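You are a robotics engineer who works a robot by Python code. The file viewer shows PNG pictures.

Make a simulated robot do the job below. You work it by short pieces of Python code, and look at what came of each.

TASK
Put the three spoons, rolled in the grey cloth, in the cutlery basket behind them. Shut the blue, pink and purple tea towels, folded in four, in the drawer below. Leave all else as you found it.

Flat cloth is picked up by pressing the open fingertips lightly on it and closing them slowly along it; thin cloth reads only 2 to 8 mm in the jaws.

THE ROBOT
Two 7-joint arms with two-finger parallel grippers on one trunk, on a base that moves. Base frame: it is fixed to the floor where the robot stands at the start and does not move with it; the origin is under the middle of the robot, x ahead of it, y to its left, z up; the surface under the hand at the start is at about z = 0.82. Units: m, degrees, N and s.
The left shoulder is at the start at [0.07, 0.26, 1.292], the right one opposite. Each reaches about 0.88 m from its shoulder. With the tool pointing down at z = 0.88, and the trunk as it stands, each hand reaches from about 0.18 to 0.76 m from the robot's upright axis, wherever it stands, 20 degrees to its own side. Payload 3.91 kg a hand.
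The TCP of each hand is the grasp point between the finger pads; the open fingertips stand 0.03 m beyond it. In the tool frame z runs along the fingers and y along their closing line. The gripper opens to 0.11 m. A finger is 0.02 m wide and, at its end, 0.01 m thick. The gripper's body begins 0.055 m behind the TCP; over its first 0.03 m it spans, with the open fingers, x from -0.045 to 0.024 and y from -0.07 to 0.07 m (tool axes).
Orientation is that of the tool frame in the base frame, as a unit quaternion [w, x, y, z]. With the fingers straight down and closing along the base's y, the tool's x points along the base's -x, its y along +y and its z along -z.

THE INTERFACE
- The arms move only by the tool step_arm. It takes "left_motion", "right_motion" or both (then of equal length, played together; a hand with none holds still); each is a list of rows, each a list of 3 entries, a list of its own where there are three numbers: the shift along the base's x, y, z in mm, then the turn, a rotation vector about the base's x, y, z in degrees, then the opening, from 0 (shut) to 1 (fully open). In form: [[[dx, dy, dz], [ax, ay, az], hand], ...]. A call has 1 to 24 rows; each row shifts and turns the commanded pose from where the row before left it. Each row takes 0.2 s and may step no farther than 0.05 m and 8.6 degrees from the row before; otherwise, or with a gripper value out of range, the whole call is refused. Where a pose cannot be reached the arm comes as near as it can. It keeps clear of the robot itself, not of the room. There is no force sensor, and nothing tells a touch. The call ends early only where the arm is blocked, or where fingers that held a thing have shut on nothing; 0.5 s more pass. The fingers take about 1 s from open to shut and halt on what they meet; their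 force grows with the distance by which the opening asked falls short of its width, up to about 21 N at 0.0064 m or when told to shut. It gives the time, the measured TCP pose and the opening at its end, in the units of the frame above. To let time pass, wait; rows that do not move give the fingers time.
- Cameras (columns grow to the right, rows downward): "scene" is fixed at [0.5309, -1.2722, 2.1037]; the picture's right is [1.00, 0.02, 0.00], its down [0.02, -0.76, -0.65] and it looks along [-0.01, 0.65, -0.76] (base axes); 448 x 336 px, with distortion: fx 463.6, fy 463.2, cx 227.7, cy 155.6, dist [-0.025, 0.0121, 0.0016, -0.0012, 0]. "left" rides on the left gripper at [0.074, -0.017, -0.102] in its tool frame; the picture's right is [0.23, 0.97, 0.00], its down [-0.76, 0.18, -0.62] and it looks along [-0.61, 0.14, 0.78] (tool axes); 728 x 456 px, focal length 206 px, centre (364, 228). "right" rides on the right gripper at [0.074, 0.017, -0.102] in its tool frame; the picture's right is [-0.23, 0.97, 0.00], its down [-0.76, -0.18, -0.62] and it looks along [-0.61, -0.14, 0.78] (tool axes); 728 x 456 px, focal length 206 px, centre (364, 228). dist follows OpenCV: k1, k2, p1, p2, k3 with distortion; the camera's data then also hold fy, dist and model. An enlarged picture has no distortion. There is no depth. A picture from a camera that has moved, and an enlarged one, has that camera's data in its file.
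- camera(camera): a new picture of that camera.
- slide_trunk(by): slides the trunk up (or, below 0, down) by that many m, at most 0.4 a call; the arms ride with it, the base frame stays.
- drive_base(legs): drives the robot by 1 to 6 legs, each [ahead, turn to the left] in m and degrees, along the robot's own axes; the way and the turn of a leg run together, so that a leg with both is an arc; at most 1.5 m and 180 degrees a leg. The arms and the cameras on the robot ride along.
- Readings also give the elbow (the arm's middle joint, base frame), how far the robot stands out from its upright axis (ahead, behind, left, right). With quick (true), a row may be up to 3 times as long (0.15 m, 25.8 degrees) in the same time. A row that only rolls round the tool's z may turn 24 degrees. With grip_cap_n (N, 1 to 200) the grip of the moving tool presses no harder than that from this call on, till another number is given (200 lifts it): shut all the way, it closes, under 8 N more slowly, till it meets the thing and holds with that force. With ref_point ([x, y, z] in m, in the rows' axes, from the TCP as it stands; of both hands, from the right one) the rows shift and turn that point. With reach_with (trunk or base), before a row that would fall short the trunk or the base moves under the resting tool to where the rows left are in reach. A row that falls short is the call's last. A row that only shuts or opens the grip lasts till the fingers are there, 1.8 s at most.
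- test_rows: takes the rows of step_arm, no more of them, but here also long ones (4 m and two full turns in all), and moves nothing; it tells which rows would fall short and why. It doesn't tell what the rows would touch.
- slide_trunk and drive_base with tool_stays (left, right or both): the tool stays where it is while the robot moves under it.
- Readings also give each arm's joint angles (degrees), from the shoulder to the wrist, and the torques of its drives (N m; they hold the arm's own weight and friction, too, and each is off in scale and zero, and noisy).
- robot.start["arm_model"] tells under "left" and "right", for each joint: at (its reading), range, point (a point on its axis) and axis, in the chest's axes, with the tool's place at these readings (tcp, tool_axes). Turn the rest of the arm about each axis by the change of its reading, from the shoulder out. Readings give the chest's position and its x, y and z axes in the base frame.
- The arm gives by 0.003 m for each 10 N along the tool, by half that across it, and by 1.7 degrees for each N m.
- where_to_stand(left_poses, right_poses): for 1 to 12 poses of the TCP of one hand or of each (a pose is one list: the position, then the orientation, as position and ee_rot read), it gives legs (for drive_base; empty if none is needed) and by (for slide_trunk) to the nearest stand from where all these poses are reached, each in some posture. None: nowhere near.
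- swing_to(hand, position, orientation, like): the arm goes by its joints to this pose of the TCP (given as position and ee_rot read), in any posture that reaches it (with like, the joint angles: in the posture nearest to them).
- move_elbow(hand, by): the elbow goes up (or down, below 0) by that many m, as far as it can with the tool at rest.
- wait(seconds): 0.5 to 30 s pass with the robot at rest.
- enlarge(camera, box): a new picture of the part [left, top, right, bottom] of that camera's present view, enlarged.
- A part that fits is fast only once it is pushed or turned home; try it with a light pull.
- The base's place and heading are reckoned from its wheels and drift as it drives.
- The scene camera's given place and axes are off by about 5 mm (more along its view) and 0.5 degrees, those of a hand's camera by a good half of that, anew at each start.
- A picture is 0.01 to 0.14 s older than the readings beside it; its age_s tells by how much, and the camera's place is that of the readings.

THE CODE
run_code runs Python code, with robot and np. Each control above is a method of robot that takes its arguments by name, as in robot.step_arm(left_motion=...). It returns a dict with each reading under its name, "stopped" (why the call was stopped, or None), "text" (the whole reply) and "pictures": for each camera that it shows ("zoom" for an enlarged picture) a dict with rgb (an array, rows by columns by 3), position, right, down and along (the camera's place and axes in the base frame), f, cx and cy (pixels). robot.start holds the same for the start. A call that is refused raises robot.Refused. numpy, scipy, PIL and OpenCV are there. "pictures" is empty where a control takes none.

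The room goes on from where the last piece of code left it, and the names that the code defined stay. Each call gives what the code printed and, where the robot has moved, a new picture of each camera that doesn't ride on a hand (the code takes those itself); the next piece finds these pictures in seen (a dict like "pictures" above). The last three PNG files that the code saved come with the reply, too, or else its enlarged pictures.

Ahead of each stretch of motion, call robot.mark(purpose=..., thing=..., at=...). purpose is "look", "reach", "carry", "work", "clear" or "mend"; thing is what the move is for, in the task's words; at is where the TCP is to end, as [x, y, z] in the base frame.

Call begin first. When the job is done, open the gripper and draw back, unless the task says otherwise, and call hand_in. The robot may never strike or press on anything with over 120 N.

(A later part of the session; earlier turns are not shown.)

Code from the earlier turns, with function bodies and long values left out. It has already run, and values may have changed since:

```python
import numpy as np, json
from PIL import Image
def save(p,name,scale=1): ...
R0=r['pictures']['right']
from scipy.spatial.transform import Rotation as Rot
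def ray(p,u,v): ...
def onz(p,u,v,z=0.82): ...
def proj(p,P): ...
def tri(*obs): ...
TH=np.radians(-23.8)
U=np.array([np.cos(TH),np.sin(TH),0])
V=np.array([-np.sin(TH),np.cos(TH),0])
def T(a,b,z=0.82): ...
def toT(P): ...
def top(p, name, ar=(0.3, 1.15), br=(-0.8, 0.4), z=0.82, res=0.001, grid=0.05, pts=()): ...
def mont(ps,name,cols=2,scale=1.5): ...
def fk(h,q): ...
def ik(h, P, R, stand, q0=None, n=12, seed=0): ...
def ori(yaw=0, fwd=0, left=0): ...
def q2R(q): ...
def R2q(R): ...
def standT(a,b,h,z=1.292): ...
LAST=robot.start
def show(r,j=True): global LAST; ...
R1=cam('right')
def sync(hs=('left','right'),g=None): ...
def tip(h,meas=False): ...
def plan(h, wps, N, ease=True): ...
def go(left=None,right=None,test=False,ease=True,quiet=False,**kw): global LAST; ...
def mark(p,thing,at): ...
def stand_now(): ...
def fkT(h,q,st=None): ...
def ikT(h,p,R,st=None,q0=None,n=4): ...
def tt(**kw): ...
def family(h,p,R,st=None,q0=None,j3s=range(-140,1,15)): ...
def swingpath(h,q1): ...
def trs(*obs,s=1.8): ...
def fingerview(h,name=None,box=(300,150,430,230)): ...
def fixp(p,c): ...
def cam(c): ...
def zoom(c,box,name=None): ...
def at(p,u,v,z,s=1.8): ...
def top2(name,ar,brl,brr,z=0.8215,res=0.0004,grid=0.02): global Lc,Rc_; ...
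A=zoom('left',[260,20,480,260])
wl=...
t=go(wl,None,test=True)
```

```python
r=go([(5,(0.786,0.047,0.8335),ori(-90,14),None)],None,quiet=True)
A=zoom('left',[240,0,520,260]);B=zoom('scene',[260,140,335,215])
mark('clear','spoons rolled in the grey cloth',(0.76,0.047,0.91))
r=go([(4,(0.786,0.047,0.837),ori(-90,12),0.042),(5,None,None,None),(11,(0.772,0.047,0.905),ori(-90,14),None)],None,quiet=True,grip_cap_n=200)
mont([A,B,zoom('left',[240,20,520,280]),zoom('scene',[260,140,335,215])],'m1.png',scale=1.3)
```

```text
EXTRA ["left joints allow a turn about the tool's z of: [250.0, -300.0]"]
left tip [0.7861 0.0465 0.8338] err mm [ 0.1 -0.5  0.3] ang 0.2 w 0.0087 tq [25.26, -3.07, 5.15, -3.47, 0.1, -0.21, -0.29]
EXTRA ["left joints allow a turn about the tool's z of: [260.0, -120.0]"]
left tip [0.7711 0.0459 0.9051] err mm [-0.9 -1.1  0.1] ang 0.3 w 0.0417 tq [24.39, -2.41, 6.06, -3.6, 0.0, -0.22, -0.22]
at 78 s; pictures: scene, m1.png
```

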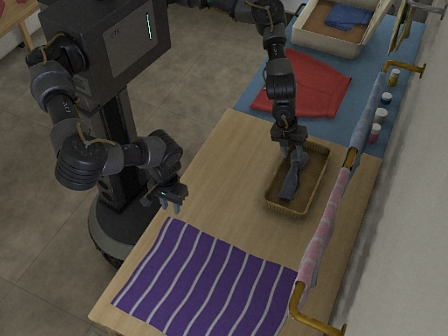

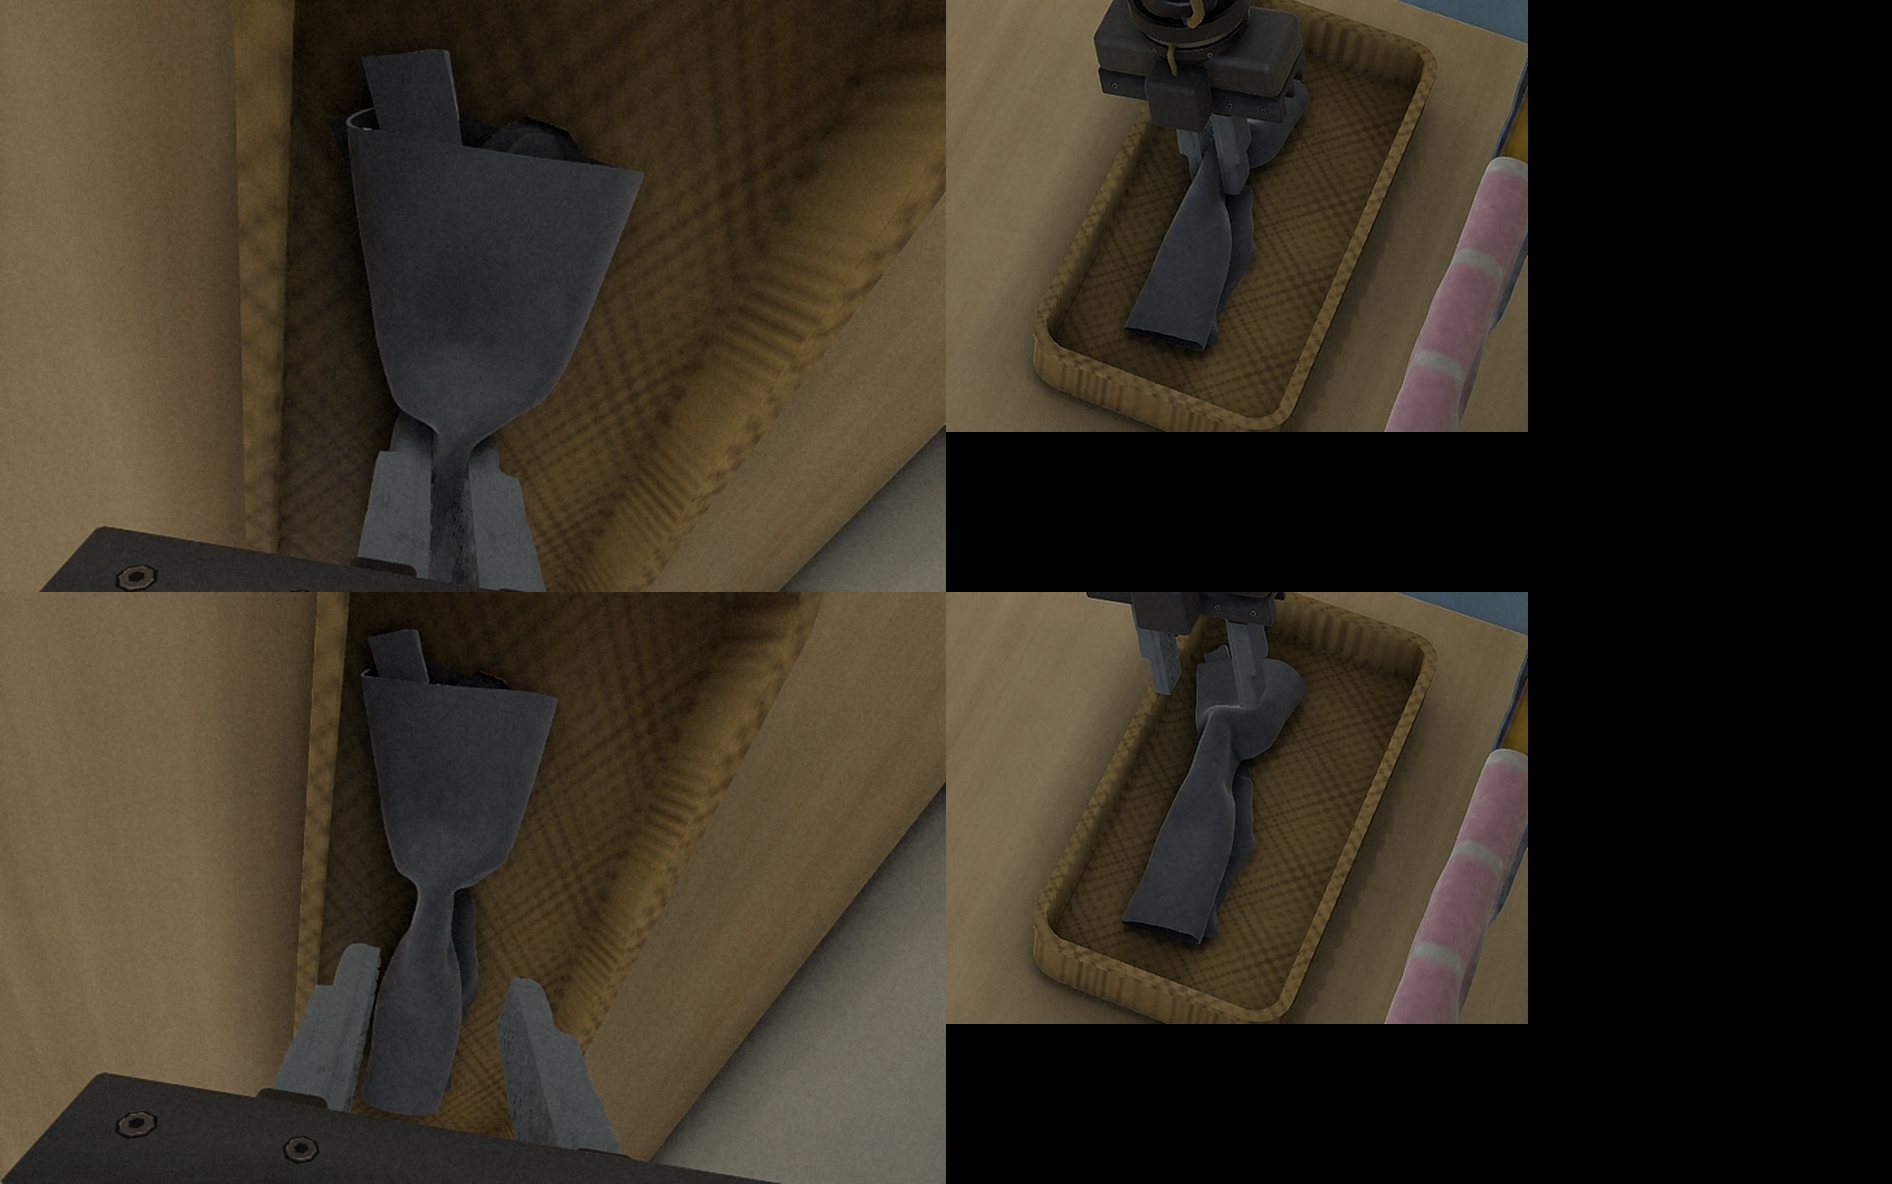

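```python
def br(p,g=0.6): return (255*(np.asarray(p['rgb'] if isinstance(p,dict) else p)/255.)**g).astype(np.uint8)
mont([br(zoom('left',[330,20,430,80])),br(zoom('scene',[270,170,320,210]))],'m1.png',scale=1.3)
```

```text
at 78 s; pictures: m1.png
```

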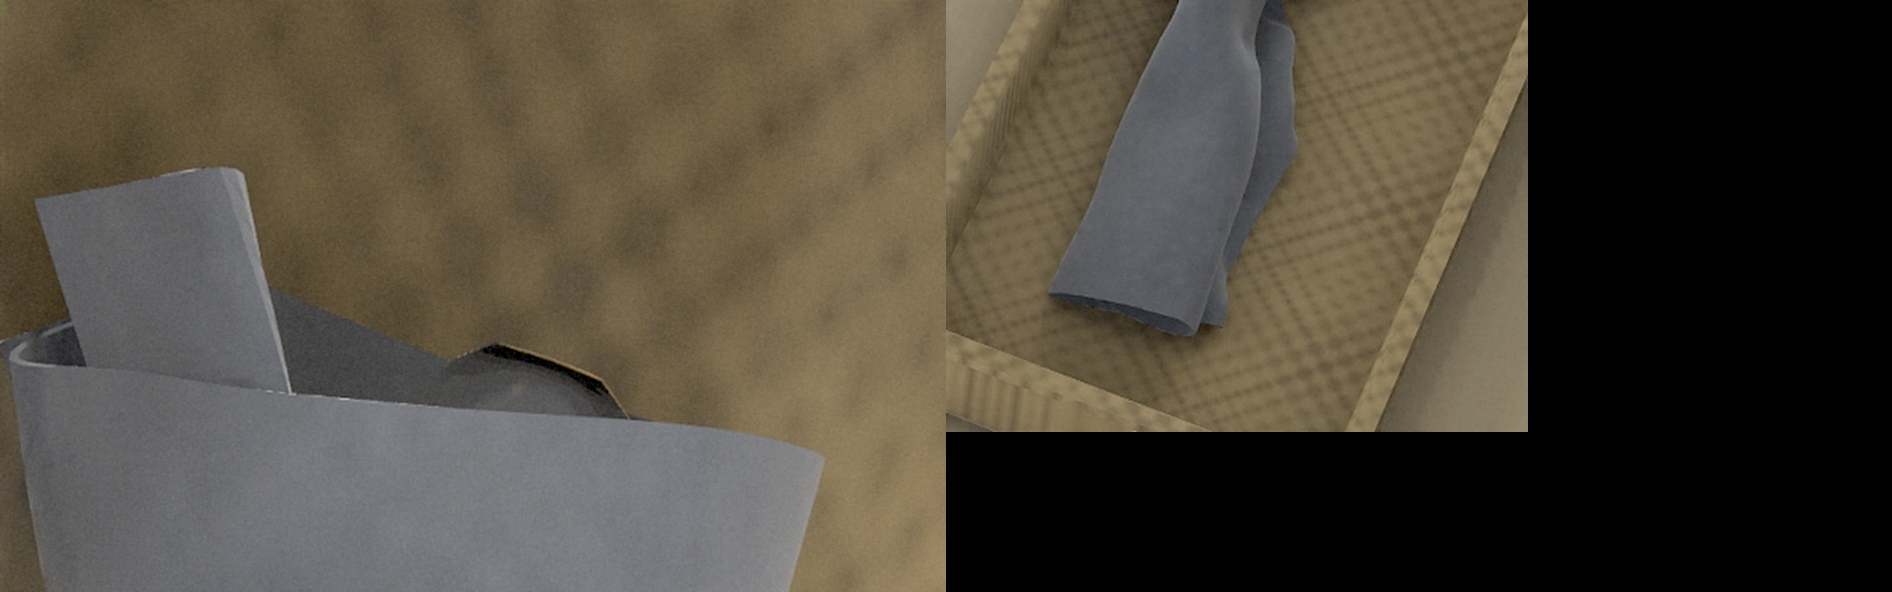

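```python
def onA(p,u,v,a,s=1.0):
    o,d=ray(p,(u+.5)/s-.5,(v+.5)/s-.5); t=(a-o@U)/(d@U); return np.round(toT(o+t*d),4)
R0s=dict(R0); R0s['position']=R0['position']+T(0.002,-0.006,0)
for a,b in [((565,35),(938,115)),((703,70),(1152,36))]:
    X,e=tri((R0s,a[0]/1.5,a[1]/1.5),(R1,b[0]/1.8,b[1]/1.8)); print(np.round(toT(X),4),e)
for a in (0.435,0.445,0.455):
    print(a,[onA(R1,u,v,a,1.8) for u,v in[(934,181),(1130,105),(565,302),(925,162),(1200,55)]])
print('leg foot',at(R1,610,205,0.0),at(R1,980,35,0.0))
im=Image.fromarray(br(R1,0.8)).crop((230,0,728,250)).resize((1494,750),Image.LANCZOS); im.save('m1.png')
S=cam('scene'); save(S,'s.png',3)
```

```text
[ 0.4049 -0.2687  0.7366] [0.003, 0.003]
[ 0.4067 -0.1611  0.7534] [0.0022, 0.0022]
0.435 [array([ 0.435 , -0.2824,  0.7642]), array([ 0.435 , -0.1708,  0.765 ]), array([ 0.435 , -0.5927,  0.6995]), array([ 0.435 , -0.2629,  0.7155]), array([ 0.435 , -0.0981,  0.7234])]
0.445 [array([ 0.445 , -0.2663,  0.7352]), array([ 0.445 , -0.1441,  0.7362]), array([ 0.445 , -0.6062,  0.6644]), array([ 0.445, -0.245,  0.682]), array([ 0.445 , -0.0645,  0.6906])]
0.455 [array([ 0.455 , -0.2503,  0.7063]), array([ 0.455 , -0.1174,  0.7073]), array([ 0.455 , -0.6198,  0.6293]), array([ 0.455 , -0.2271,  0.6484]), array([ 0.455 , -0.0309,  0.6578])]
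leg foot [ 0.4523 -0.6245  0.    ] [0.453  0.2118 0.    ]
at 78 s; pictures: m1.png, s.png
```

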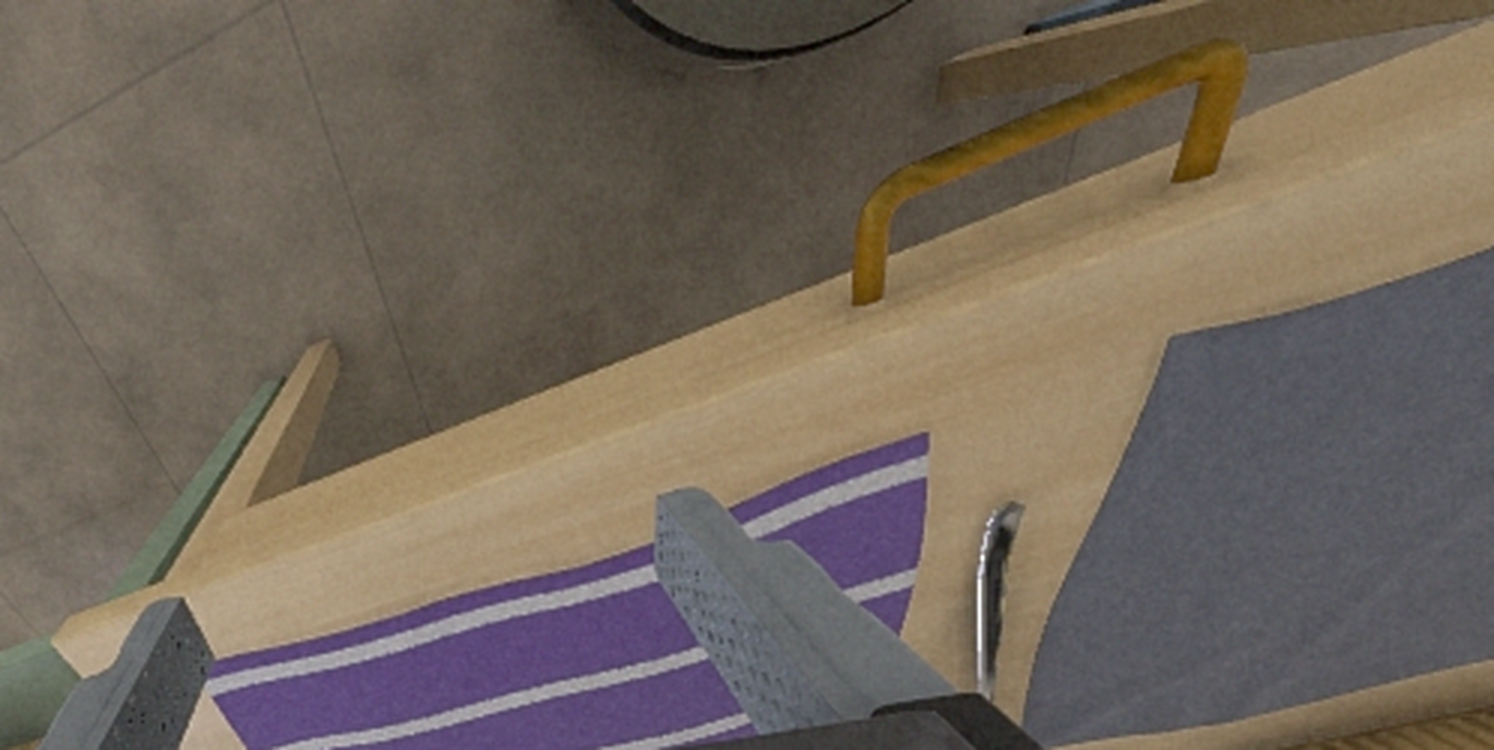

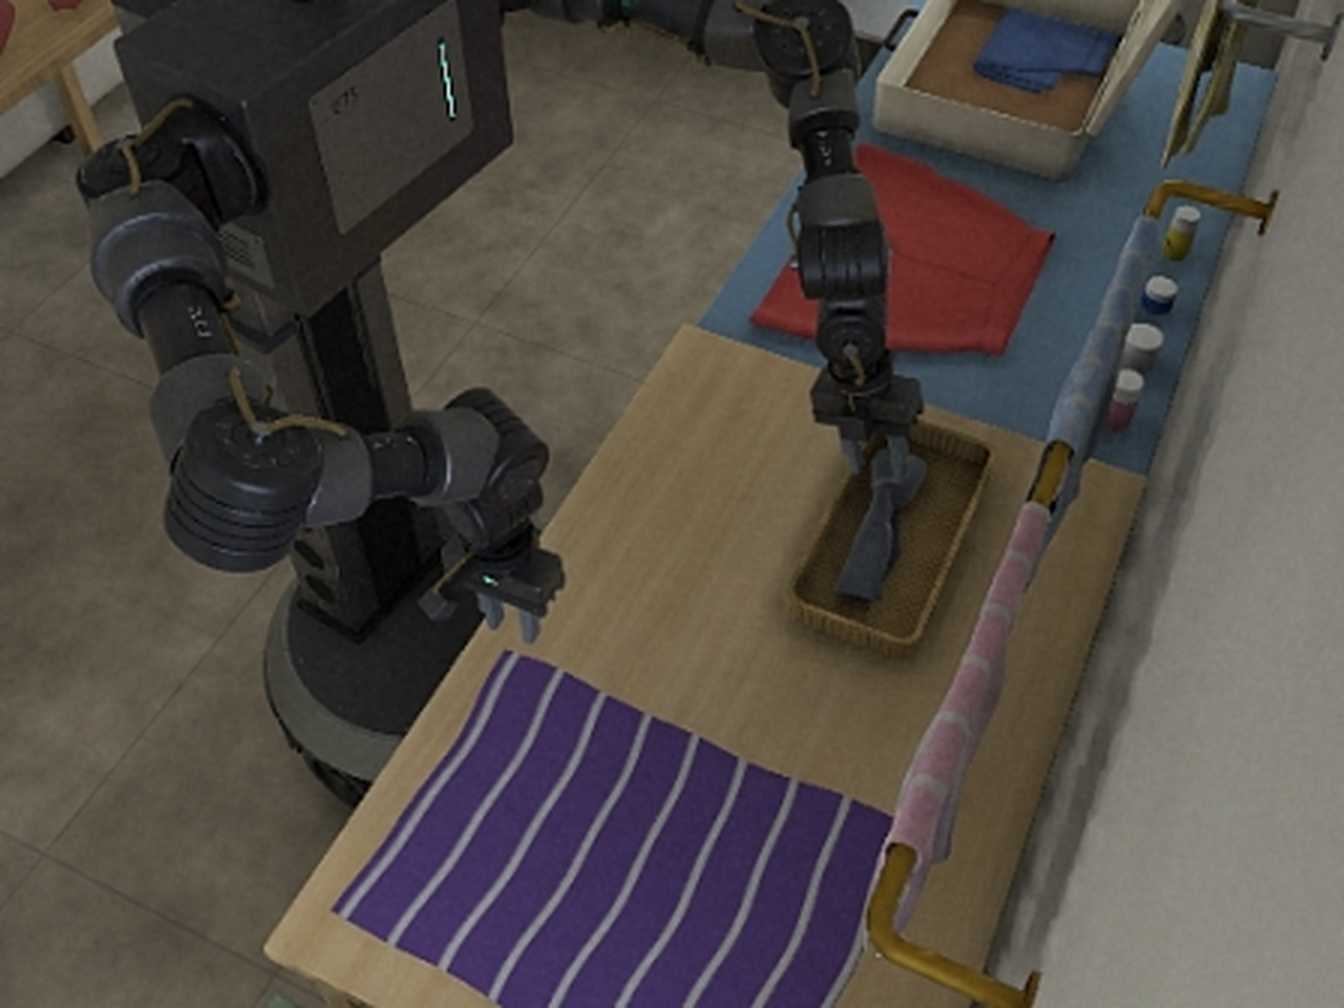

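```python
st=stand_now(); Rc=Rot.from_euler('z',st[2],degrees=True).as_matrix(); c=np.array([st[0],st[1],0])
def sym(A,B):
    best=None
    for z in np.arange(0.1,1.5,0.005):
        a=Rc.T@(onz(S,A[0]/3,A[1]/3,z)-c); b=Rc.T@(onz(S,B[0]/3,B[1]/3,z)-c)
        e=abs(a[1]+b[1]-0.02)
        if best is None or e<best[0]: best=(e,np.round(a,3),np.round(b,3))
    return best
print('column',sym((300,322),(380,258)))
print('chest bottom',sym((300,318),(513,140)))
print('column bottom',[np.round(Rc.T@(onz(S,358/3,640/3,z)-c),3) for z in (0.25,0.3,0.35)])
```

```text
column (np.float64(0.00129509850790124), array([-0.027, -0.06 ,  0.945]), array([-0.025,  0.081,  0.945]))
chest bottom (np.float64(0.0007693092938501726), array([ 0.13, -0.17,  1.12]), array([0.123, 0.189, 1.12 ]))
column bottom [array([-0.073, -0.088,  0.25 ]), array([-0.043, -0.107,  0.3  ]), array([-0.013, -0.127,  0.35 ])]
at 78 s; pictures: none, as the robot has not moved
```

```python
for cz in (1.292,1.40):
  st2=standT(0.20,0.008,3.5,cz)
  for tl in (10,20,30):
    print(cz,tl,ikT('left',(0.957,0.21,1.205),ori(-90,tl),st2,q0=LAST['left_joint angles'],n=1),ikT('right',(0.957,-0.055,1.205),ori(90,tl),st2,q0=LAST['right_joint angles'],n=1))
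  for p,tl in (((0.85,1.33),40),((0.68,1.06),10),((0.47,0.83),0),((0.47,0.83),25),((0.69,0.83),-10),((0.47,1.06),20)):
    print('   ',p,tl,ikT('left',(p[0],0.17,p[1]),ori(-90,tl),st2,q0=LAST['left_joint angles'],n=1),ikT('right',(p[0],-0.09,p[1]),ori(90,tl),st2,q0=LAST['right_joint angles'],n=1))
```

```text
1.292 10 (array([ 114.,   -7., -147.,   29.,  -60.,   56.,   44.]), np.float64(2.39), 0) (array([ 115.,  -12., -147.,   30.,  -61.,   57.,   55.]), np.float64(2.07), 0)
1.292 20 (array([ 116.,   -5., -139.,   34.,  -61.,   44.,   44.]), np.float64(0.0), 8) (array([ 117.,   -9., -137.,   35.,  -64.,   42.,   55.]), np.float64(0.0), 10)
1.292 30 (array([110.,   9., -99.,  50., -75.,   0.,  38.]), np.float64(0.0), 9) (array([ 116.,    2., -113.,   54.,  -70.,    9.,   58.]), np.float64(0.0), 14)
    (0.85, 1.33) 40 (array([ 134.,   15., -110.,   89.,  -70.,    5.,   71.]), np.float64(0.0), 14) (array([ 138.,   15., -113.,   93.,  -71.,    6.,   80.]), np.float64(0.0), 13)
    (0.68, 1.06) 10 (array([ 117.,   18., -116.,  118.,  -64.,    4.,   95.]), np.float64(0.0), 20) (array([ 119.,   15., -117.,  121.,  -63.,    4.,  106.]), np.float64(0.0), 21)
    (0.47, 0.83) 0 (array([  81.,    9., -128.,  132.,  -65.,  -32.,  115.]), np.float64(0.0), 12) (array([  81.,    2., -128.,  132.,  -66.,  -32.,  130.]), np.float64(0.0), 12)
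    (0.47, 0.83) 25 (array([  78.,  -17., -147.,  138.,  -84.,  -54.,  165.]), np.float64(2.34), 0) (array([  78.,  -23., -144.,  135.,  -84.,  -47.,  172.]), np.float64(2.63), 0)
    (0.69, 0.83) -10 (array([  85.,   11., -119.,   80.,  -64.,    9.,   67.]), np.float64(0.0), 20) (array([  84.,   12., -118.,   84.,  -63.,    7.,   76.]), np.float64(0.0), 21)
    (0.47, 1.06) 20 (array([ 151.,  -23., -143.,  144.,  -13.,   -1.,  131.]), np.float64(7.66), 0) (array([ 148.,  -23., -125.,  144.,  -29.,    3.,  152.]), np.float64(6.5), 0)
1.4 10 (array([ 104.,   -8., -147.,   25.,  -57.,   52.,   45.]), np.float64(1.04), 0) (array([ 105.,  -12., -147.,   26.,  -58.,   51.,   56.]), np.float64(0.75), 0)
1.4 20 (array([ 103.,    1., -112.,   35.,  -70.,   15.,   34.]), np.float64(0.0), 14) (array([ 106.,   -3., -121.,   42.,  -66.,   19.,   54.]), np.float64(0.0), 18)
1.4 30 (array([ 103.,   12., -107.,   60.,  -63.,   -3.,   46.]), np.float64(0.0), 21) (array([ 105.,    5., -111.,   61.,  -65.,   -3.,   61.]), np.float64(0.0), 19)
    (0.85, 1.33) 40 (array([ 124.,   18., -110.,   99.,  -67.,   -9.,   78.]), np.float64(0.0), 17) (array([ 127.,   16., -113.,  103.,  -69.,   -8.,   88.]), np.float64(0.0), 15)
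    (0.68, 1.06) 10 (array([ 102.,   16., -119.,  114.,  -63.,   -9.,   91.]), np.float64(0.0), 21) (array([ 103.,   14., -120.,  117.,  -63.,  -10.,  103.]), np.float64(0.0), 21)
    (0.47, 0.83) 0 (array([  60.,   18., -119.,  113.,  -65.,  -40.,   90.]), np.float64(0.0), 19) (array([  61.,   11., -121.,  112.,  -66.,  -40.,  104.]), np.float64(0.0), 18)
    (0.47, 0.83) 25 (array([  34.,   29., -100.,  118.,  -52.,  -85.,   57.]), np.float64(0.0), 26) (array([  60.,  -14., -147.,  114.,  -84.,  -60.,  155.]), np.float64(0.95), 0)
    (0.69, 0.83) -10 (array([  69.,    6., -114.,   58.,  -64.,    3.,   51.]), np.float64(0.0), 20) (array([  68.,    9., -112.,   64.,  -63.,   -0.,   61.]), np.float64(0.0), 21)
    (0.47, 1.06) 20 (array([ 115.,  -23., -144.,  144.,  -40.,  -31.,  142.]), np.float64(5.39), 0) (array([ 105.,  -23., -126.,  144.,  -68.,  -21.,  165.]), np.float64(4.63), 0)
at 78 s; pictures: none, as the robot has not moved
```

```python
for cz in (1.292,1.40):
 for s in ((0.30,-0.22,15),(0.30,-0.18,12)):
  st2=standT(*s,cz)
  for tl in (15,25):
    print(cz,s,tl,ikT('left',(0.957,0.21,1.205),ori(-90,tl),st2,q0=LAST['left_joint angles'],n=1),ikT('right',(0.957,-0.055,1.205),ori(90,tl),st2,q0=LAST['right_joint angles'],n=1))
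def onB(p,u,v,b,s=1.0):
    o,d=ray(p,(u+.5)/s-.5,(v+.5)/s-.5); t=(b-o@V)/(d@V); return np.round(toT(o+t*d),4)
for b in (-0.45,-0.5,-0.55):
    print(b,[onB(d_,u-672,v-499,b,1.5) for d_ in [zoom('scene',[260,246,380,336])] for u,v in[(895,690),(833,895),(857,900)]])
```

```text
1.292 (0.3, -0.22, 15) 15 (array([ 117.,    5., -137.,   36.,  -67.,   47.,   21.]), np.float64(0.0), 10) (array([ 120.,  -20., -135.,   39.,  -72.,   46.,   73.]), np.float64(0.0), 3)
1.292 (0.3, -0.22, 15) 25 (array([ 112.,   21., -100.,   54.,  -76.,   10.,   21.]), np.float64(0.0), 8) (array([ 122.,  -13., -122.,   56.,  -72.,   23.,   84.]), np.float64(0.0), 10)
1.292 (0.3, -0.18, 12) 15 (array([ 117.,   12., -121.,   45.,  -76.,   31.,   23.]), np.float64(0.0), 8) (array([ 121.,  -15., -127.,   45.,  -74.,   38.,   72.]), np.float64(0.0), 8)
1.292 (0.3, -0.18, 12) 25 (array([ 115.,   24., -106.,   66.,  -73.,   11.,   32.]), np.float64(0.0), 11) (array([ 122.,   -9., -117.,   62.,  -73.,   18.,   82.]), np.float64(0.0), 11)
1.4 (0.3, -0.22, 15) 15 (array([ 105.,   13., -116.,   43.,  -70.,   22.,   19.]), np.float64(0.0), 14) (array([ 109.,  -14., -121.,   47.,  -72.,   23.,   78.]), np.float64(0.0), 9)
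1.4 (0.3, -0.22, 15) 25 (array([ 105.,   24., -109.,   65.,  -61.,    7.,   29.]), np.float64(0.0), 23) (array([ 111.,  -11., -120.,   63.,  -69.,    9.,   89.]), np.float64(0.0), 12)
1.4 (0.3, -0.18, 12) 15 (array([ 107.,   18., -112.,   56.,  -71.,   16.,   28.]), np.float64(0.0), 13) (array([ 110.,  -11., -119.,   54.,  -71.,   21.,   78.]), np.float64(0.0), 12)
1.4 (0.3, -0.18, 12) 25 (array([ 106.,   27., -107.,   73.,  -64.,    2.,   36.]), np.float64(0.0), 20) (array([ 112.,   -8., -119.,   68.,  -68.,    7.,   89.]), np.float64(0.0), 15)
-0.45 [array([ 0.9484, -0.45  ,  1.1046]), array([ 0.945 , -0.45  ,  0.8767]), array([ 0.9567, -0.45  ,  0.8832])]
-0.5 [array([ 0.9535, -0.5   ,  1.2046]), array([ 0.9505, -0.5   ,  0.9995]), array([ 0.9609, -0.5   ,  1.0053])]
-0.55 [array([ 0.9586, -0.55  ,  1.3045]), array([ 0.9559, -0.55  ,  1.1222]), array([ 0.9652, -0.55  ,  1.1274])]
at 78 s; pictures: 191_zoom.png, 192_zoom.png, 193_zoom.png
```

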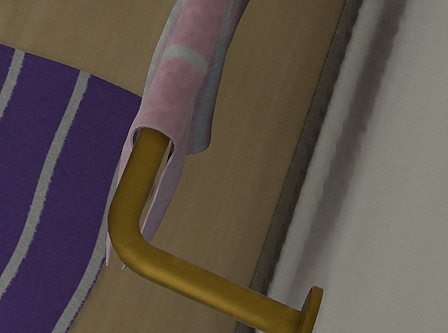

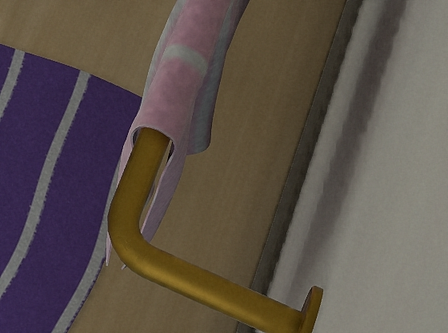

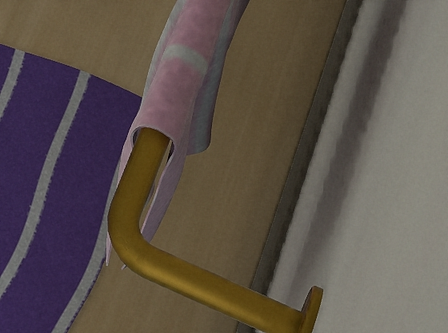

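```python
def base_now():
    x=LAST['robot x, y, heading']; c=LAST['chest position']; p=toT([c[0],c[1],0]); return np.array([p[0],p[1],x[2]-np.degrees(TH),c[2]])
def before(p,R,fin):
    # pose now such that after moving the base to fin=(a,b,heading,chestz) it is (p,R)
    b=base_now(); dh=b[2]-fin[2]; Rz=Rot.from_euler('z',dh,degrees=True)
    q=Rz.apply(np.array(p)-[fin[0],fin[1],fin[3]])+[b[0],b[1],b[3]]
    return q,Rz*R
fin=(0.30,-0.17,12,1.39)
pl,Rl=before((0.73,0.16,1.27),ori(-90,20),fin); pr,Rr=before((0.75,-0.11,1.27),ori(90,20),fin)
print(pl,pr)
wl=[(4,(0.72,0.05,0.97),None,0.05),(12,pl,Rl,0.05)]; wr=[(12,pr,Rr,0.05)]
t=go(wl,wr,test=True)
```

```text
[0.6181451  0.16950729 1.1725    ] [ 0.54096274 -0.08999778  1.1725    ]
left rows 12 max step 40.0 mm 2.7 deg
right rows 12 max step 38.2 mm 2.4 deg
every row is in reach
at 78 s; pictures: scene
```

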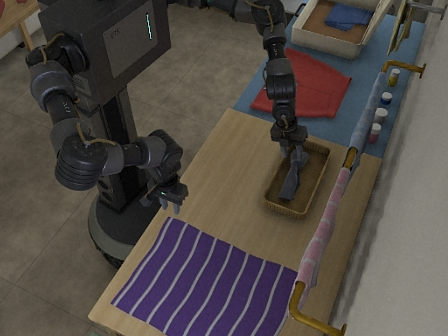

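```python
mark('reach','blue tea towel',(0.73,0.16,1.27))
r=go(wl,wr,quiet=True)
r=robot.slide_trunk(by=0.10); show(r); sync()
La=cam('left');Ra=cam('right'); save(La,'l.png',1.8); save(Ra,'r.png',1.8)
```

```text
EXTRA ["left joints allow a turn about the tool's z of: [250.0, -90.0]", "right joints allow a turn about the tool's z of: [40.0, -300.0]"]
left tip [0.6178 0.1689 1.173 ] err mm [-0.3 -0.6  0.5] ang 0.1 w 0.0498 tq [15.58, -6.59, 6.67, -4.78, 0.04, -0.53, -0.26]
right tip [ 0.5405 -0.0892  1.1726] err mm [-0.4  0.8  0.1] ang 0.3 w 0.0486 tq [15.45, 3.86, 5.9, -4.08, -0.52, -0.22, -0.15]
t 83.5 stopped None
left [0.6087 0.1735 1.3   ] z [ 0.32 -0.12 -0.94] x [ 0.35  0.94 -0.  ] w 0.0498 ([131.8, 38.7, -112.9, 129.0, -68.5, 8.2, 77.5], array([0.48, 0.43, 1.59]))
right [ 0.5312 -0.085   1.3   ] z [ 0.32 -0.12 -0.94] x [-0.36 -0.93 -0.  ] w 0.0486 ([132.9, 0.3, -106.1, 118.2, -68.9, 15.0, 128.0], array([ 0.41, -0.27,  1.64]))
base [0.1   0.014] -8.8 chest z 1.3925
at 83 s; pictures: scene, l.png, r.png
```

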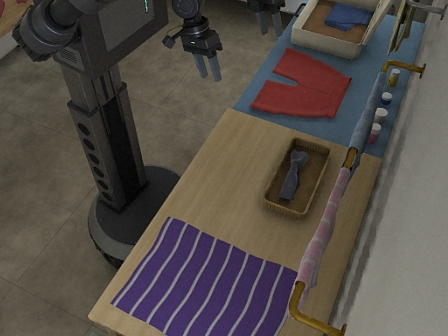

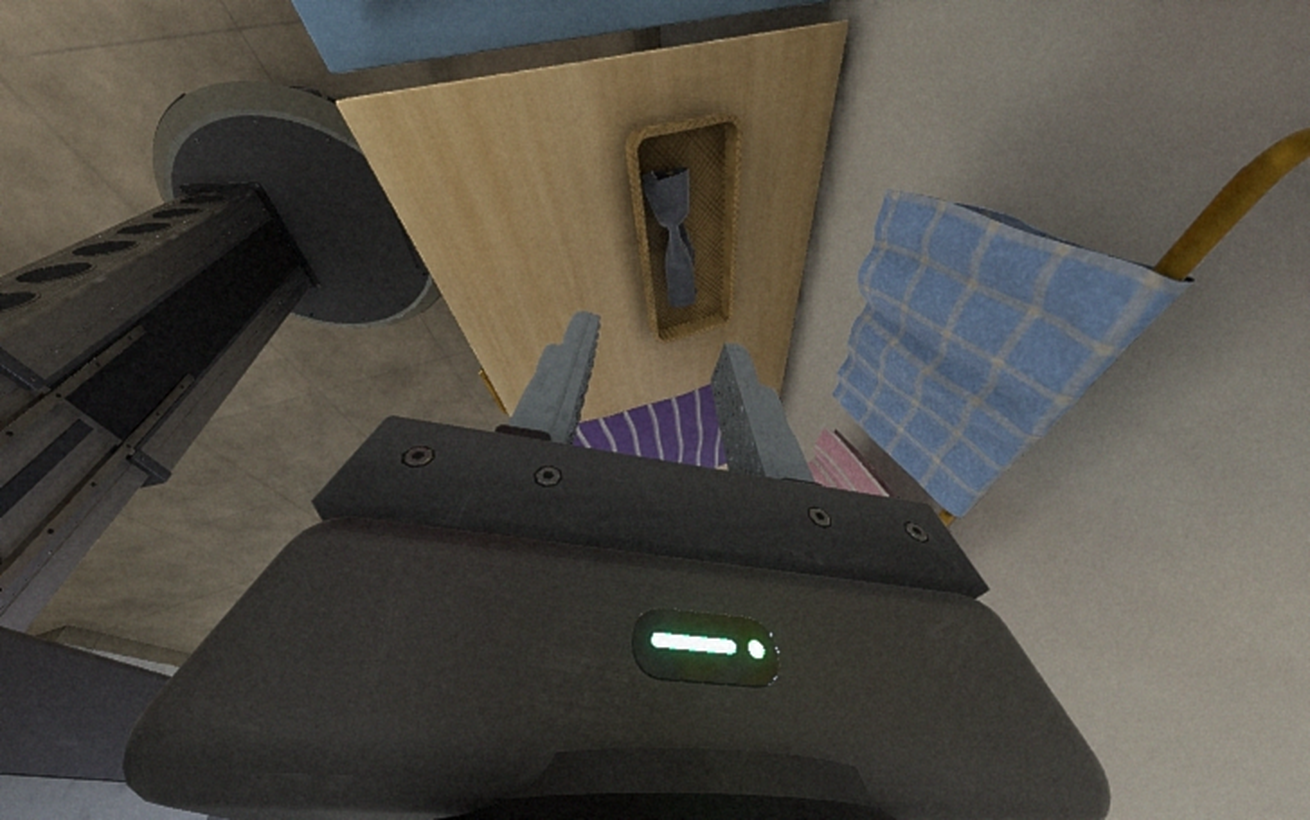

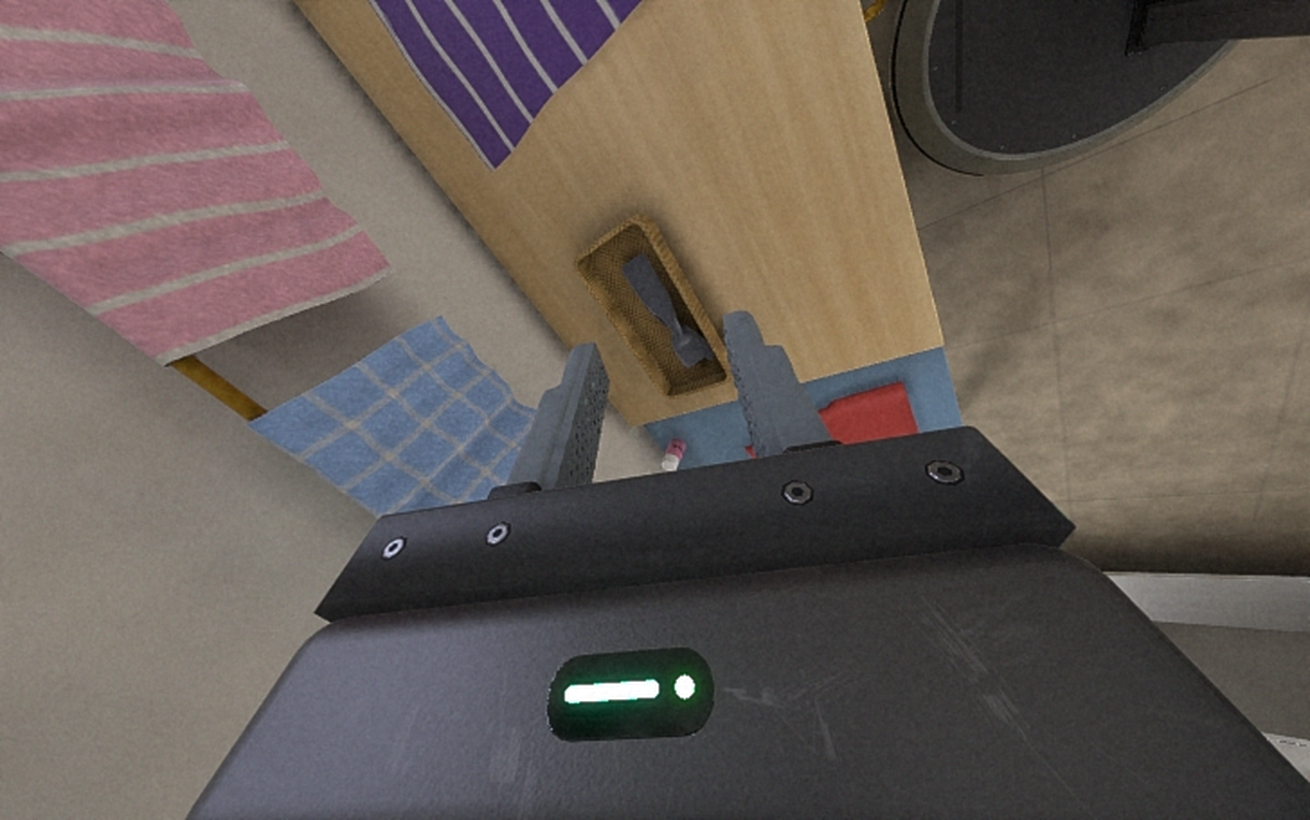

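```python
print('blue top right',trs((La,962,516),(Ra,251,425)))
print('blue bottom right',trs((La,834,394),(Ra,441,316)))
print('pink bottom left',trs((La,833,430),(Ra,388,268)))
for a in (0.945,0.957):
  print(a,'blue top left',onA(La,1192,281,a,1.8),'bottom left',onA(La,888,191,a,1.8),'pink top left',onA(Ra,160,360,a,1.8),'blue tr',onA(Ra,251,425,a,1.8))
mont([br(zoom('left',[470,60,728,200]),0.8),br(zoom('left',[440,180,580,300]),0.8),br(zoom('right',[60,130,300,280]),0.8)],'m1.png',scale=1.3)
```

```text
blue top right (array([ 0.9619, -0.1847,  1.2877]), [0.0007, 0.0007])
blue bottom right (array([ 0.956 , -0.1749,  1.0583]), [0.0013, 0.0013])
pink bottom left (array([ 0.9635, -0.2539,  1.067 ]), [0.0057, 0.0057])
0.945 blue top left [0.945  0.1214 1.2942] bottom left [0.945  0.1185 1.0571] pink top left [ 0.945  -0.2579  1.2902] blue tr [ 0.945  -0.183   1.2905]
0.957 blue top left [0.957  0.1168 1.2909] bottom left [0.957  0.1138 1.0459] pink top left [ 0.957  -0.2609  1.2877] blue tr [ 0.957  -0.1842  1.288 ]
at 83 s; pictures: m1.png
```

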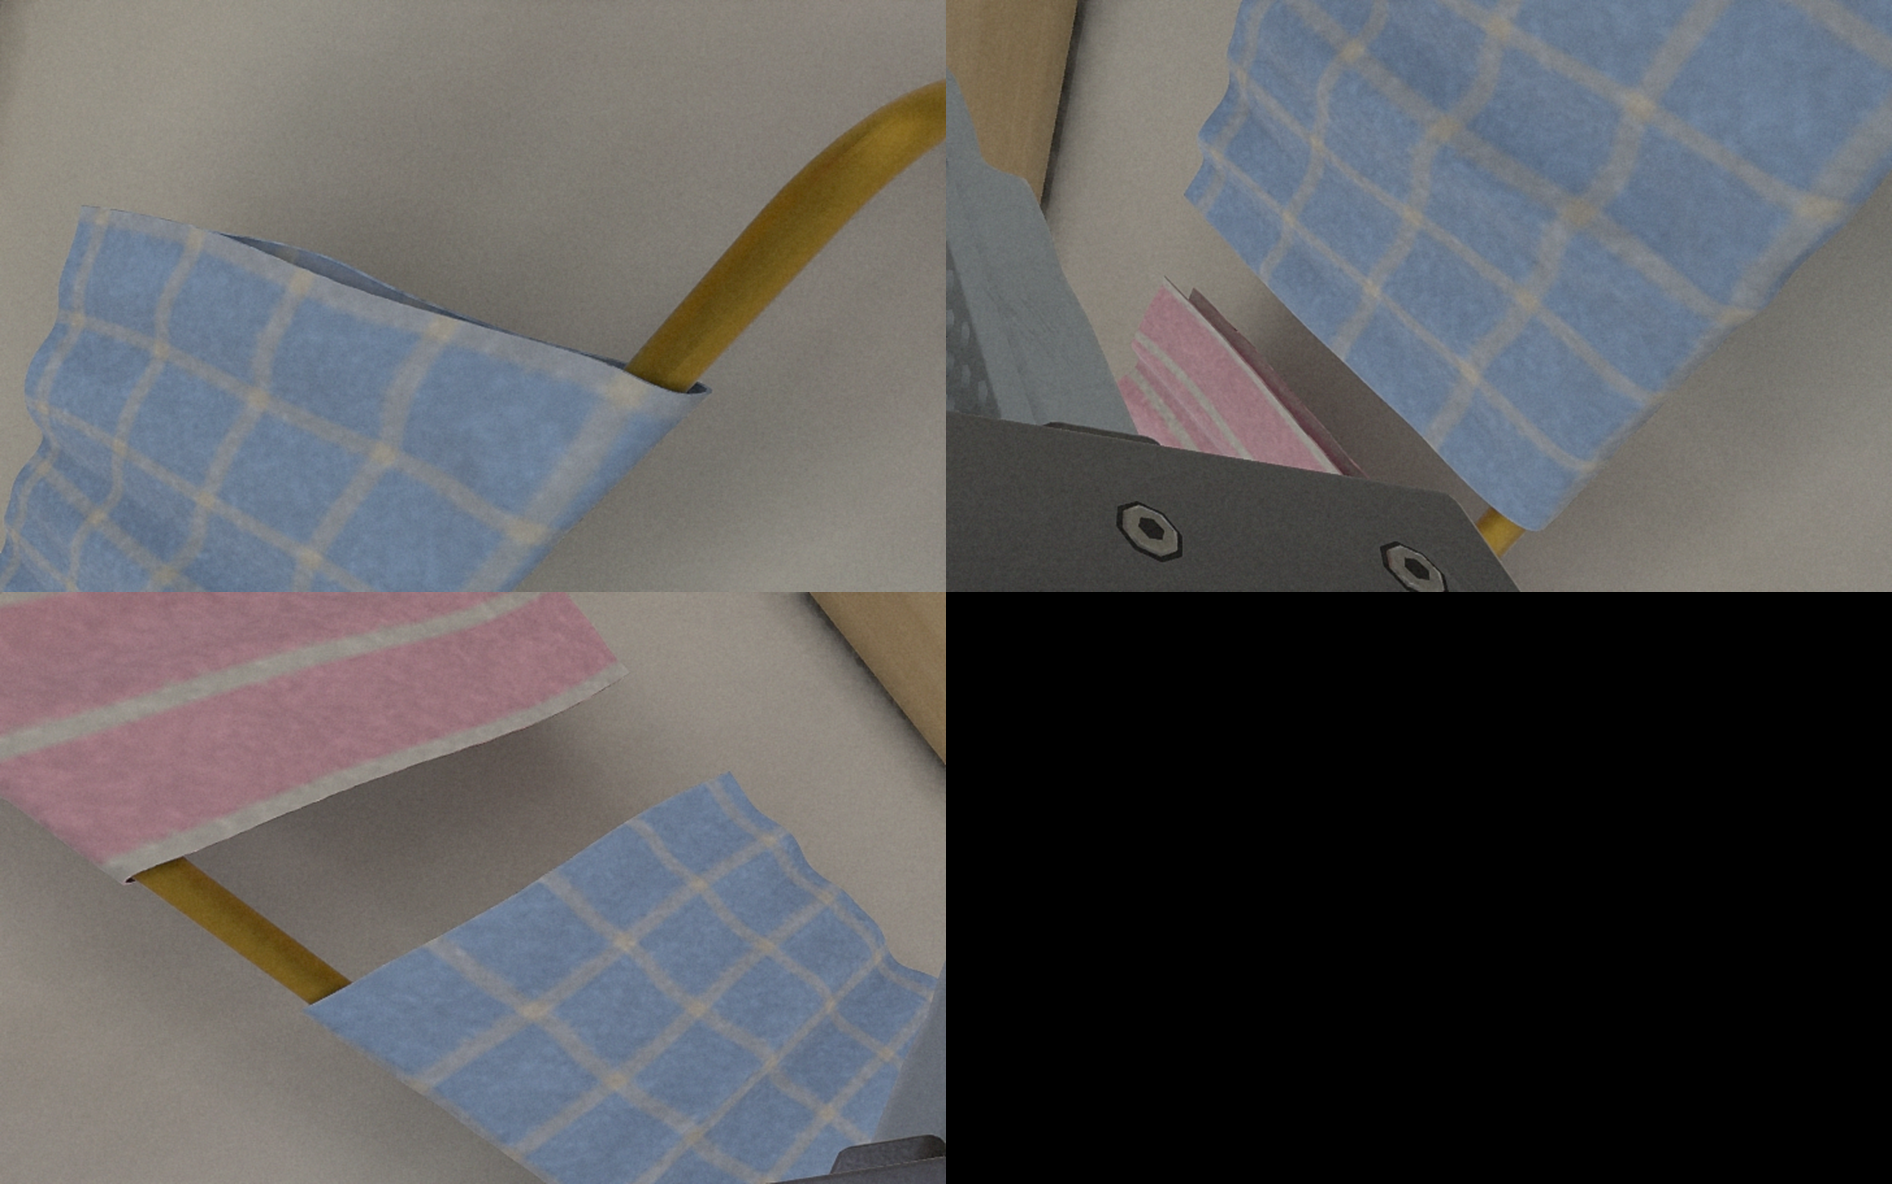

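```python
for cz in (1.39,1.425):
 for s in ((0.28,-0.20,10),(0.30,-0.2,12)):
  st2=standT(*s,cz)
  for tl in (20,30):
    print(cz,s,tl,ikT('left',(0.96,0.088,1.28),ori(-90,tl),st2,q0=LAST['left_joint angles'],n=1),ikT('right',(0.96,-0.157,1.28),ori(90,tl),st2,q0=LAST['right_joint angles'],n=1))
b=base_now(); d=np.array([0.29,-0.20])-b[:2]; hd=np.degrees(np.arctan2(d[1],d[0]))
legs=[[0,float(hd-b[2])],[float(np.linalg.norm(d)),0],[0,float(11-hd)]]; print(legs)
mark('reach','blue tea towel',(0.72,0.13,1.27))
r=robot.drive_base(legs=legs); show(r); print(r['text'][-100:]); sync()
Lb=cam('left');Rb=cam('right'); save(Lb,'l.png',1.8); save(Rb,'r.png',1.8)
```

```text
1.39 (0.28, -0.2, 10) 20 (array([ 118.,   11., -121.,   63.,  -65.,   23.,   45.]), np.float64(0.0), 19) (array([ 121.,   -2., -121.,   66.,  -68.,   22.,   78.]), np.float64(0.0), 16)
1.39 (0.28, -0.2, 10) 30 (array([ 117.,   19., -113.,   77.,  -62.,    5.,   51.]), np.float64(0.0), 22) (array([ 123.,    1., -120.,   79.,  -66.,    8.,   87.]), np.float64(0.0), 18)
1.39 (0.3, -0.2, 12) 20 (array([ 119.,   10., -119.,   67.,  -64.,   21.,   48.]), np.float64(0.0), 20) (array([ 125.,    2., -123.,   77.,  -66.,   21.,   86.]), np.float64(0.0), 18)
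1.39 (0.3, -0.2, 12) 30 (array([ 118.,   18., -112.,   81.,  -62.,    4.,   53.]), np.float64(0.0), 22) (array([ 125.,    4., -120.,   87.,  -66.,    6.,   93.]), np.float64(0.0), 18)
1.425 (0.28, -0.2, 10) 20 (array([ 115.,   12., -118.,   65.,  -64.,   18.,   46.]), np.float64(0.0), 20) (array([ 118.,   -1., -122.,   69.,  -66.,   18.,   81.]), np.float64(0.0), 18)
1.425 (0.28, -0.2, 10) 30 (array([ 113.,   20., -111.,   79.,  -62.,    1.,   51.]), np.float64(0.0), 22) (array([ 119.,    2., -119.,   80.,  -66.,    3.,   88.]), np.float64(0.0), 18)
1.425 (0.3, -0.2, 12) 20 (array([ 115.,   12., -118.,   69.,  -63.,   17.,   49.]), np.float64(0.0), 21) (array([ 121.,    3., -121.,   79.,  -66.,   16.,   87.]), np.float64(0.0), 18)
1.425 (0.3, -0.2, 12) 30 (array([ 113.,   19., -111.,   82.,  -61.,    0.,   53.]), np.float64(0.0), 23) (array([ 121.,    4., -120.,   88.,  -66.,    2.,   95.]), np.float64(0.0), 18)
[[0, -39.650975951266446], [0.2861400520139537, 0], [0, 59.45097595126645]]
t 90.2 stopped None
left [0.6976 0.1294 1.3011] z [ 0.34  0.   -0.94] x [-0.01  1.   -0.  ] w 0.0498 ([131.8, 38.7, -112.7, 129.1, -68.7, 8.1, 77.6], array([0.48, 0.33, 1.59]))
right [ 0.7194 -0.1395  1.3008] z [ 0.34  0.   -0.94] x [ 0.01 -1.   -0.  ] w 0.0486 ([132.8, 0.3, -106.0, 118.2, -69.0, 15.0, 127.9], array([ 0.68, -0.35,  1.64]))
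base [ 0.285 -0.204] 12.4 chest z 1.3925
, 1.3925]
chest axes: [[0.9801, -0.1983, -0.0002], [0.1983, 0.9801, 0.0003], [0.0001, -0.0004, 1.0]]
at 90 s; pictures: scene, l.png, r.png
```

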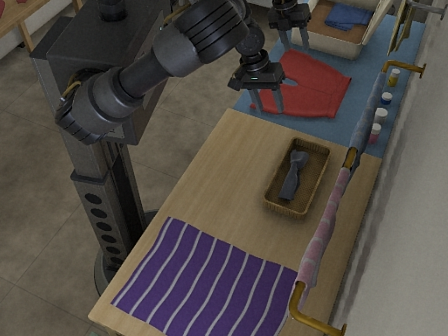

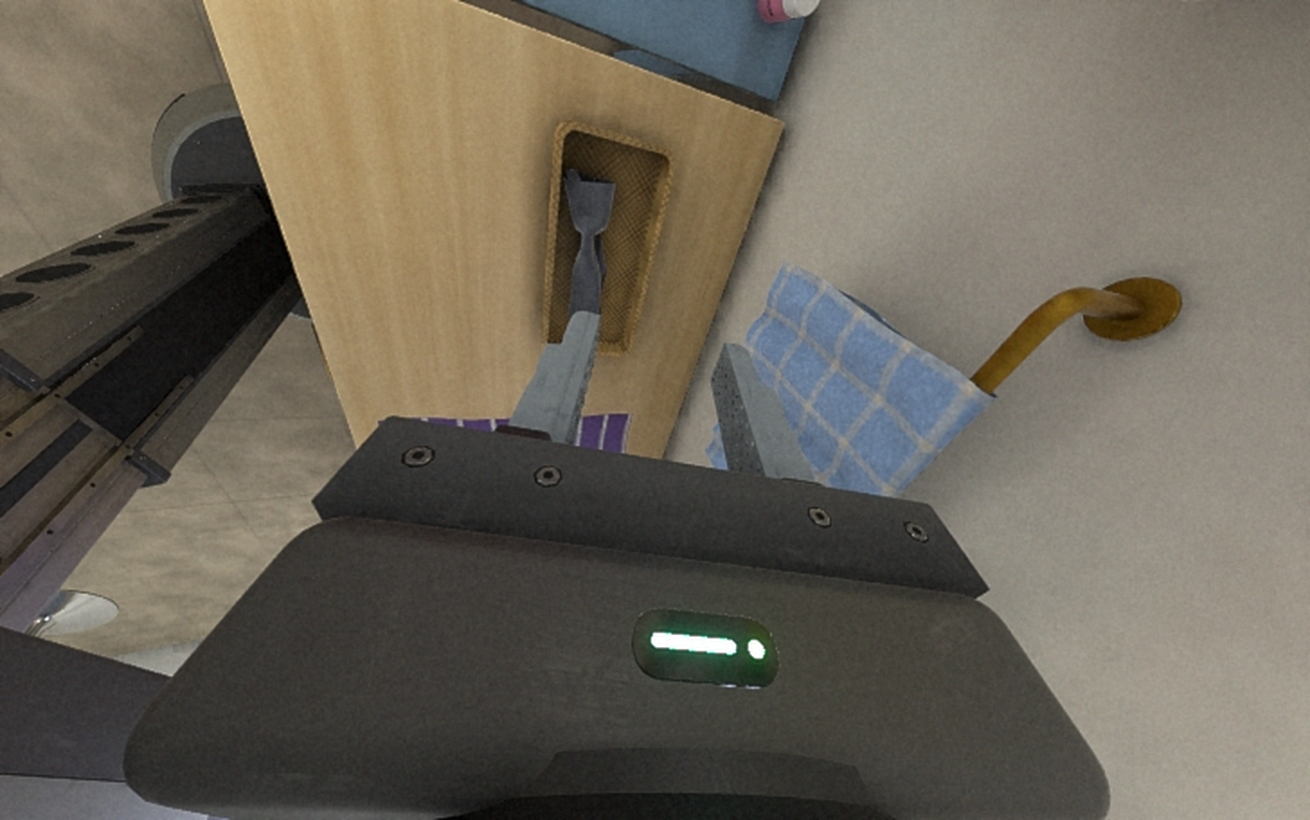

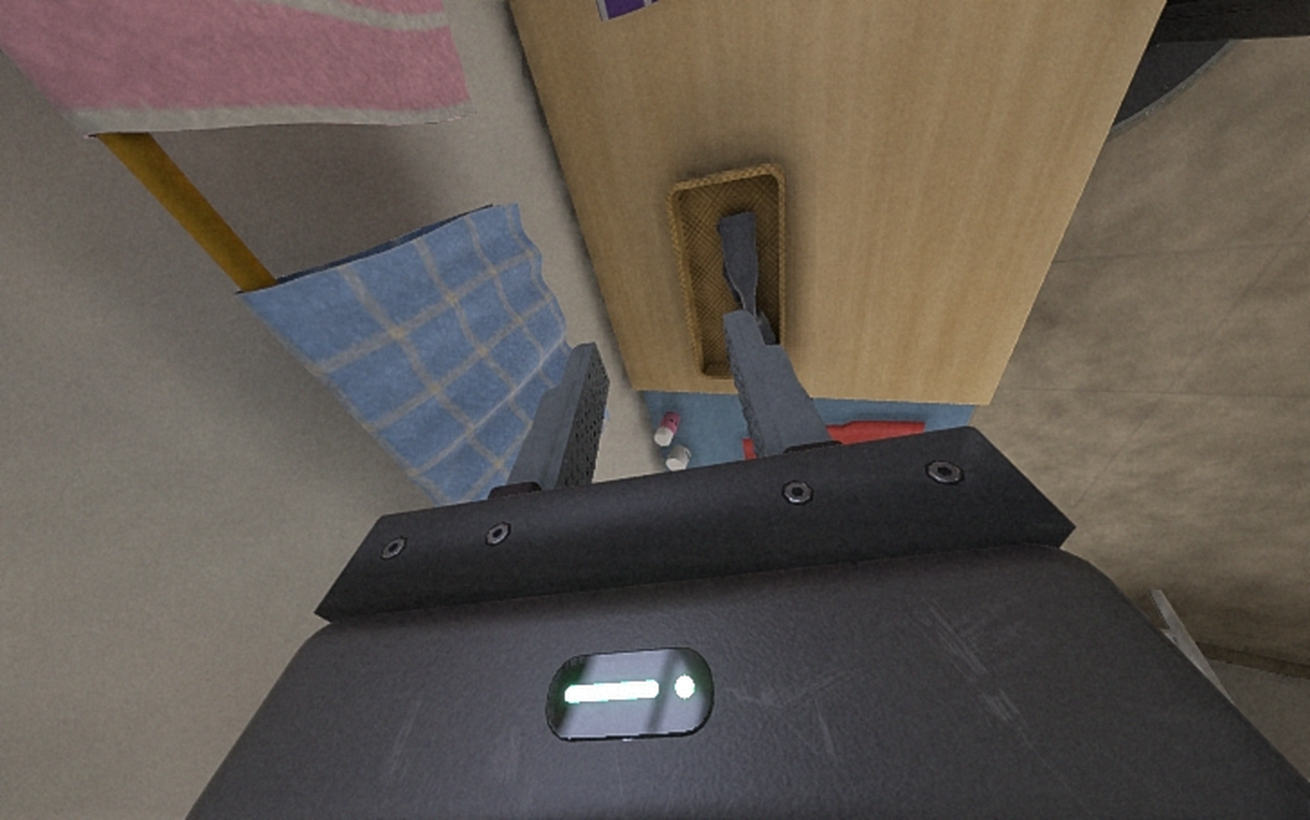

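```python
print('before: FL',at(La,338,101,0.82),at(Ra,942,347,0.82),'far left',at(La,848,19,0.82),'front',at(Ra,858,0,0.82),at(La,508,413,0.82))
print('now: FL',at(Rb,989,404,0.82),'far left',at(Rb,637,389,0.82),at(Lb,783,122,0.82),'front',at(Rb,1165,0,0.82),at(Lb,203,0,0.82),at(Lb,357,447,0.82),'left',at(Lb,460,0,0.82))
print('purple FL',at(Ra,496,168,0.821),at(Rb,604,20,0.821),at(Lb,629,413,0.821))
print('blue bottom right',trs((Lb,706,455),(Rb,517,204)))
print('blue tl',onA(Lb,995,396,0.96,1.8),'tr',onA(Rb,238,292,0.96,1.8))
mont([br(zoom('right',[230,90,330,160]),0.8),br(zoom('left',[410,130,570,240]),0.8)],'m1.png',scale=1.3)
```

```text
before: FL [0.4402 0.2476 0.82  ] [0.4343 0.2515 0.82  ] far left [1.0485 0.245  0.82  ] front [ 0.4282 -0.1679  0.82  ] [ 0.4335 -0.2091  0.82  ]
now: FL [0.4272 0.2439 0.82  ] far left [1.0327 0.2343 0.82  ] [1.0434 0.2408 0.82  ] front [ 0.4233 -0.1905  0.82  ] [0.4343 0.1881 0.82  ] [ 0.4308 -0.3529  0.82  ] left [0.6328 0.2451 0.82  ]
purple FL [ 0.9149 -0.3049  0.821 ] [ 0.9206 -0.31    0.821 ] [ 0.9191 -0.3014  0.821 ]
blue bottom right (array([ 0.9446, -0.1774,  1.0665]), [0.0019, 0.0019])
blue tl [0.96   0.1116 1.2882] tr [ 0.96   -0.1907  1.2883]
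at 90 s; pictures: m1.png
```

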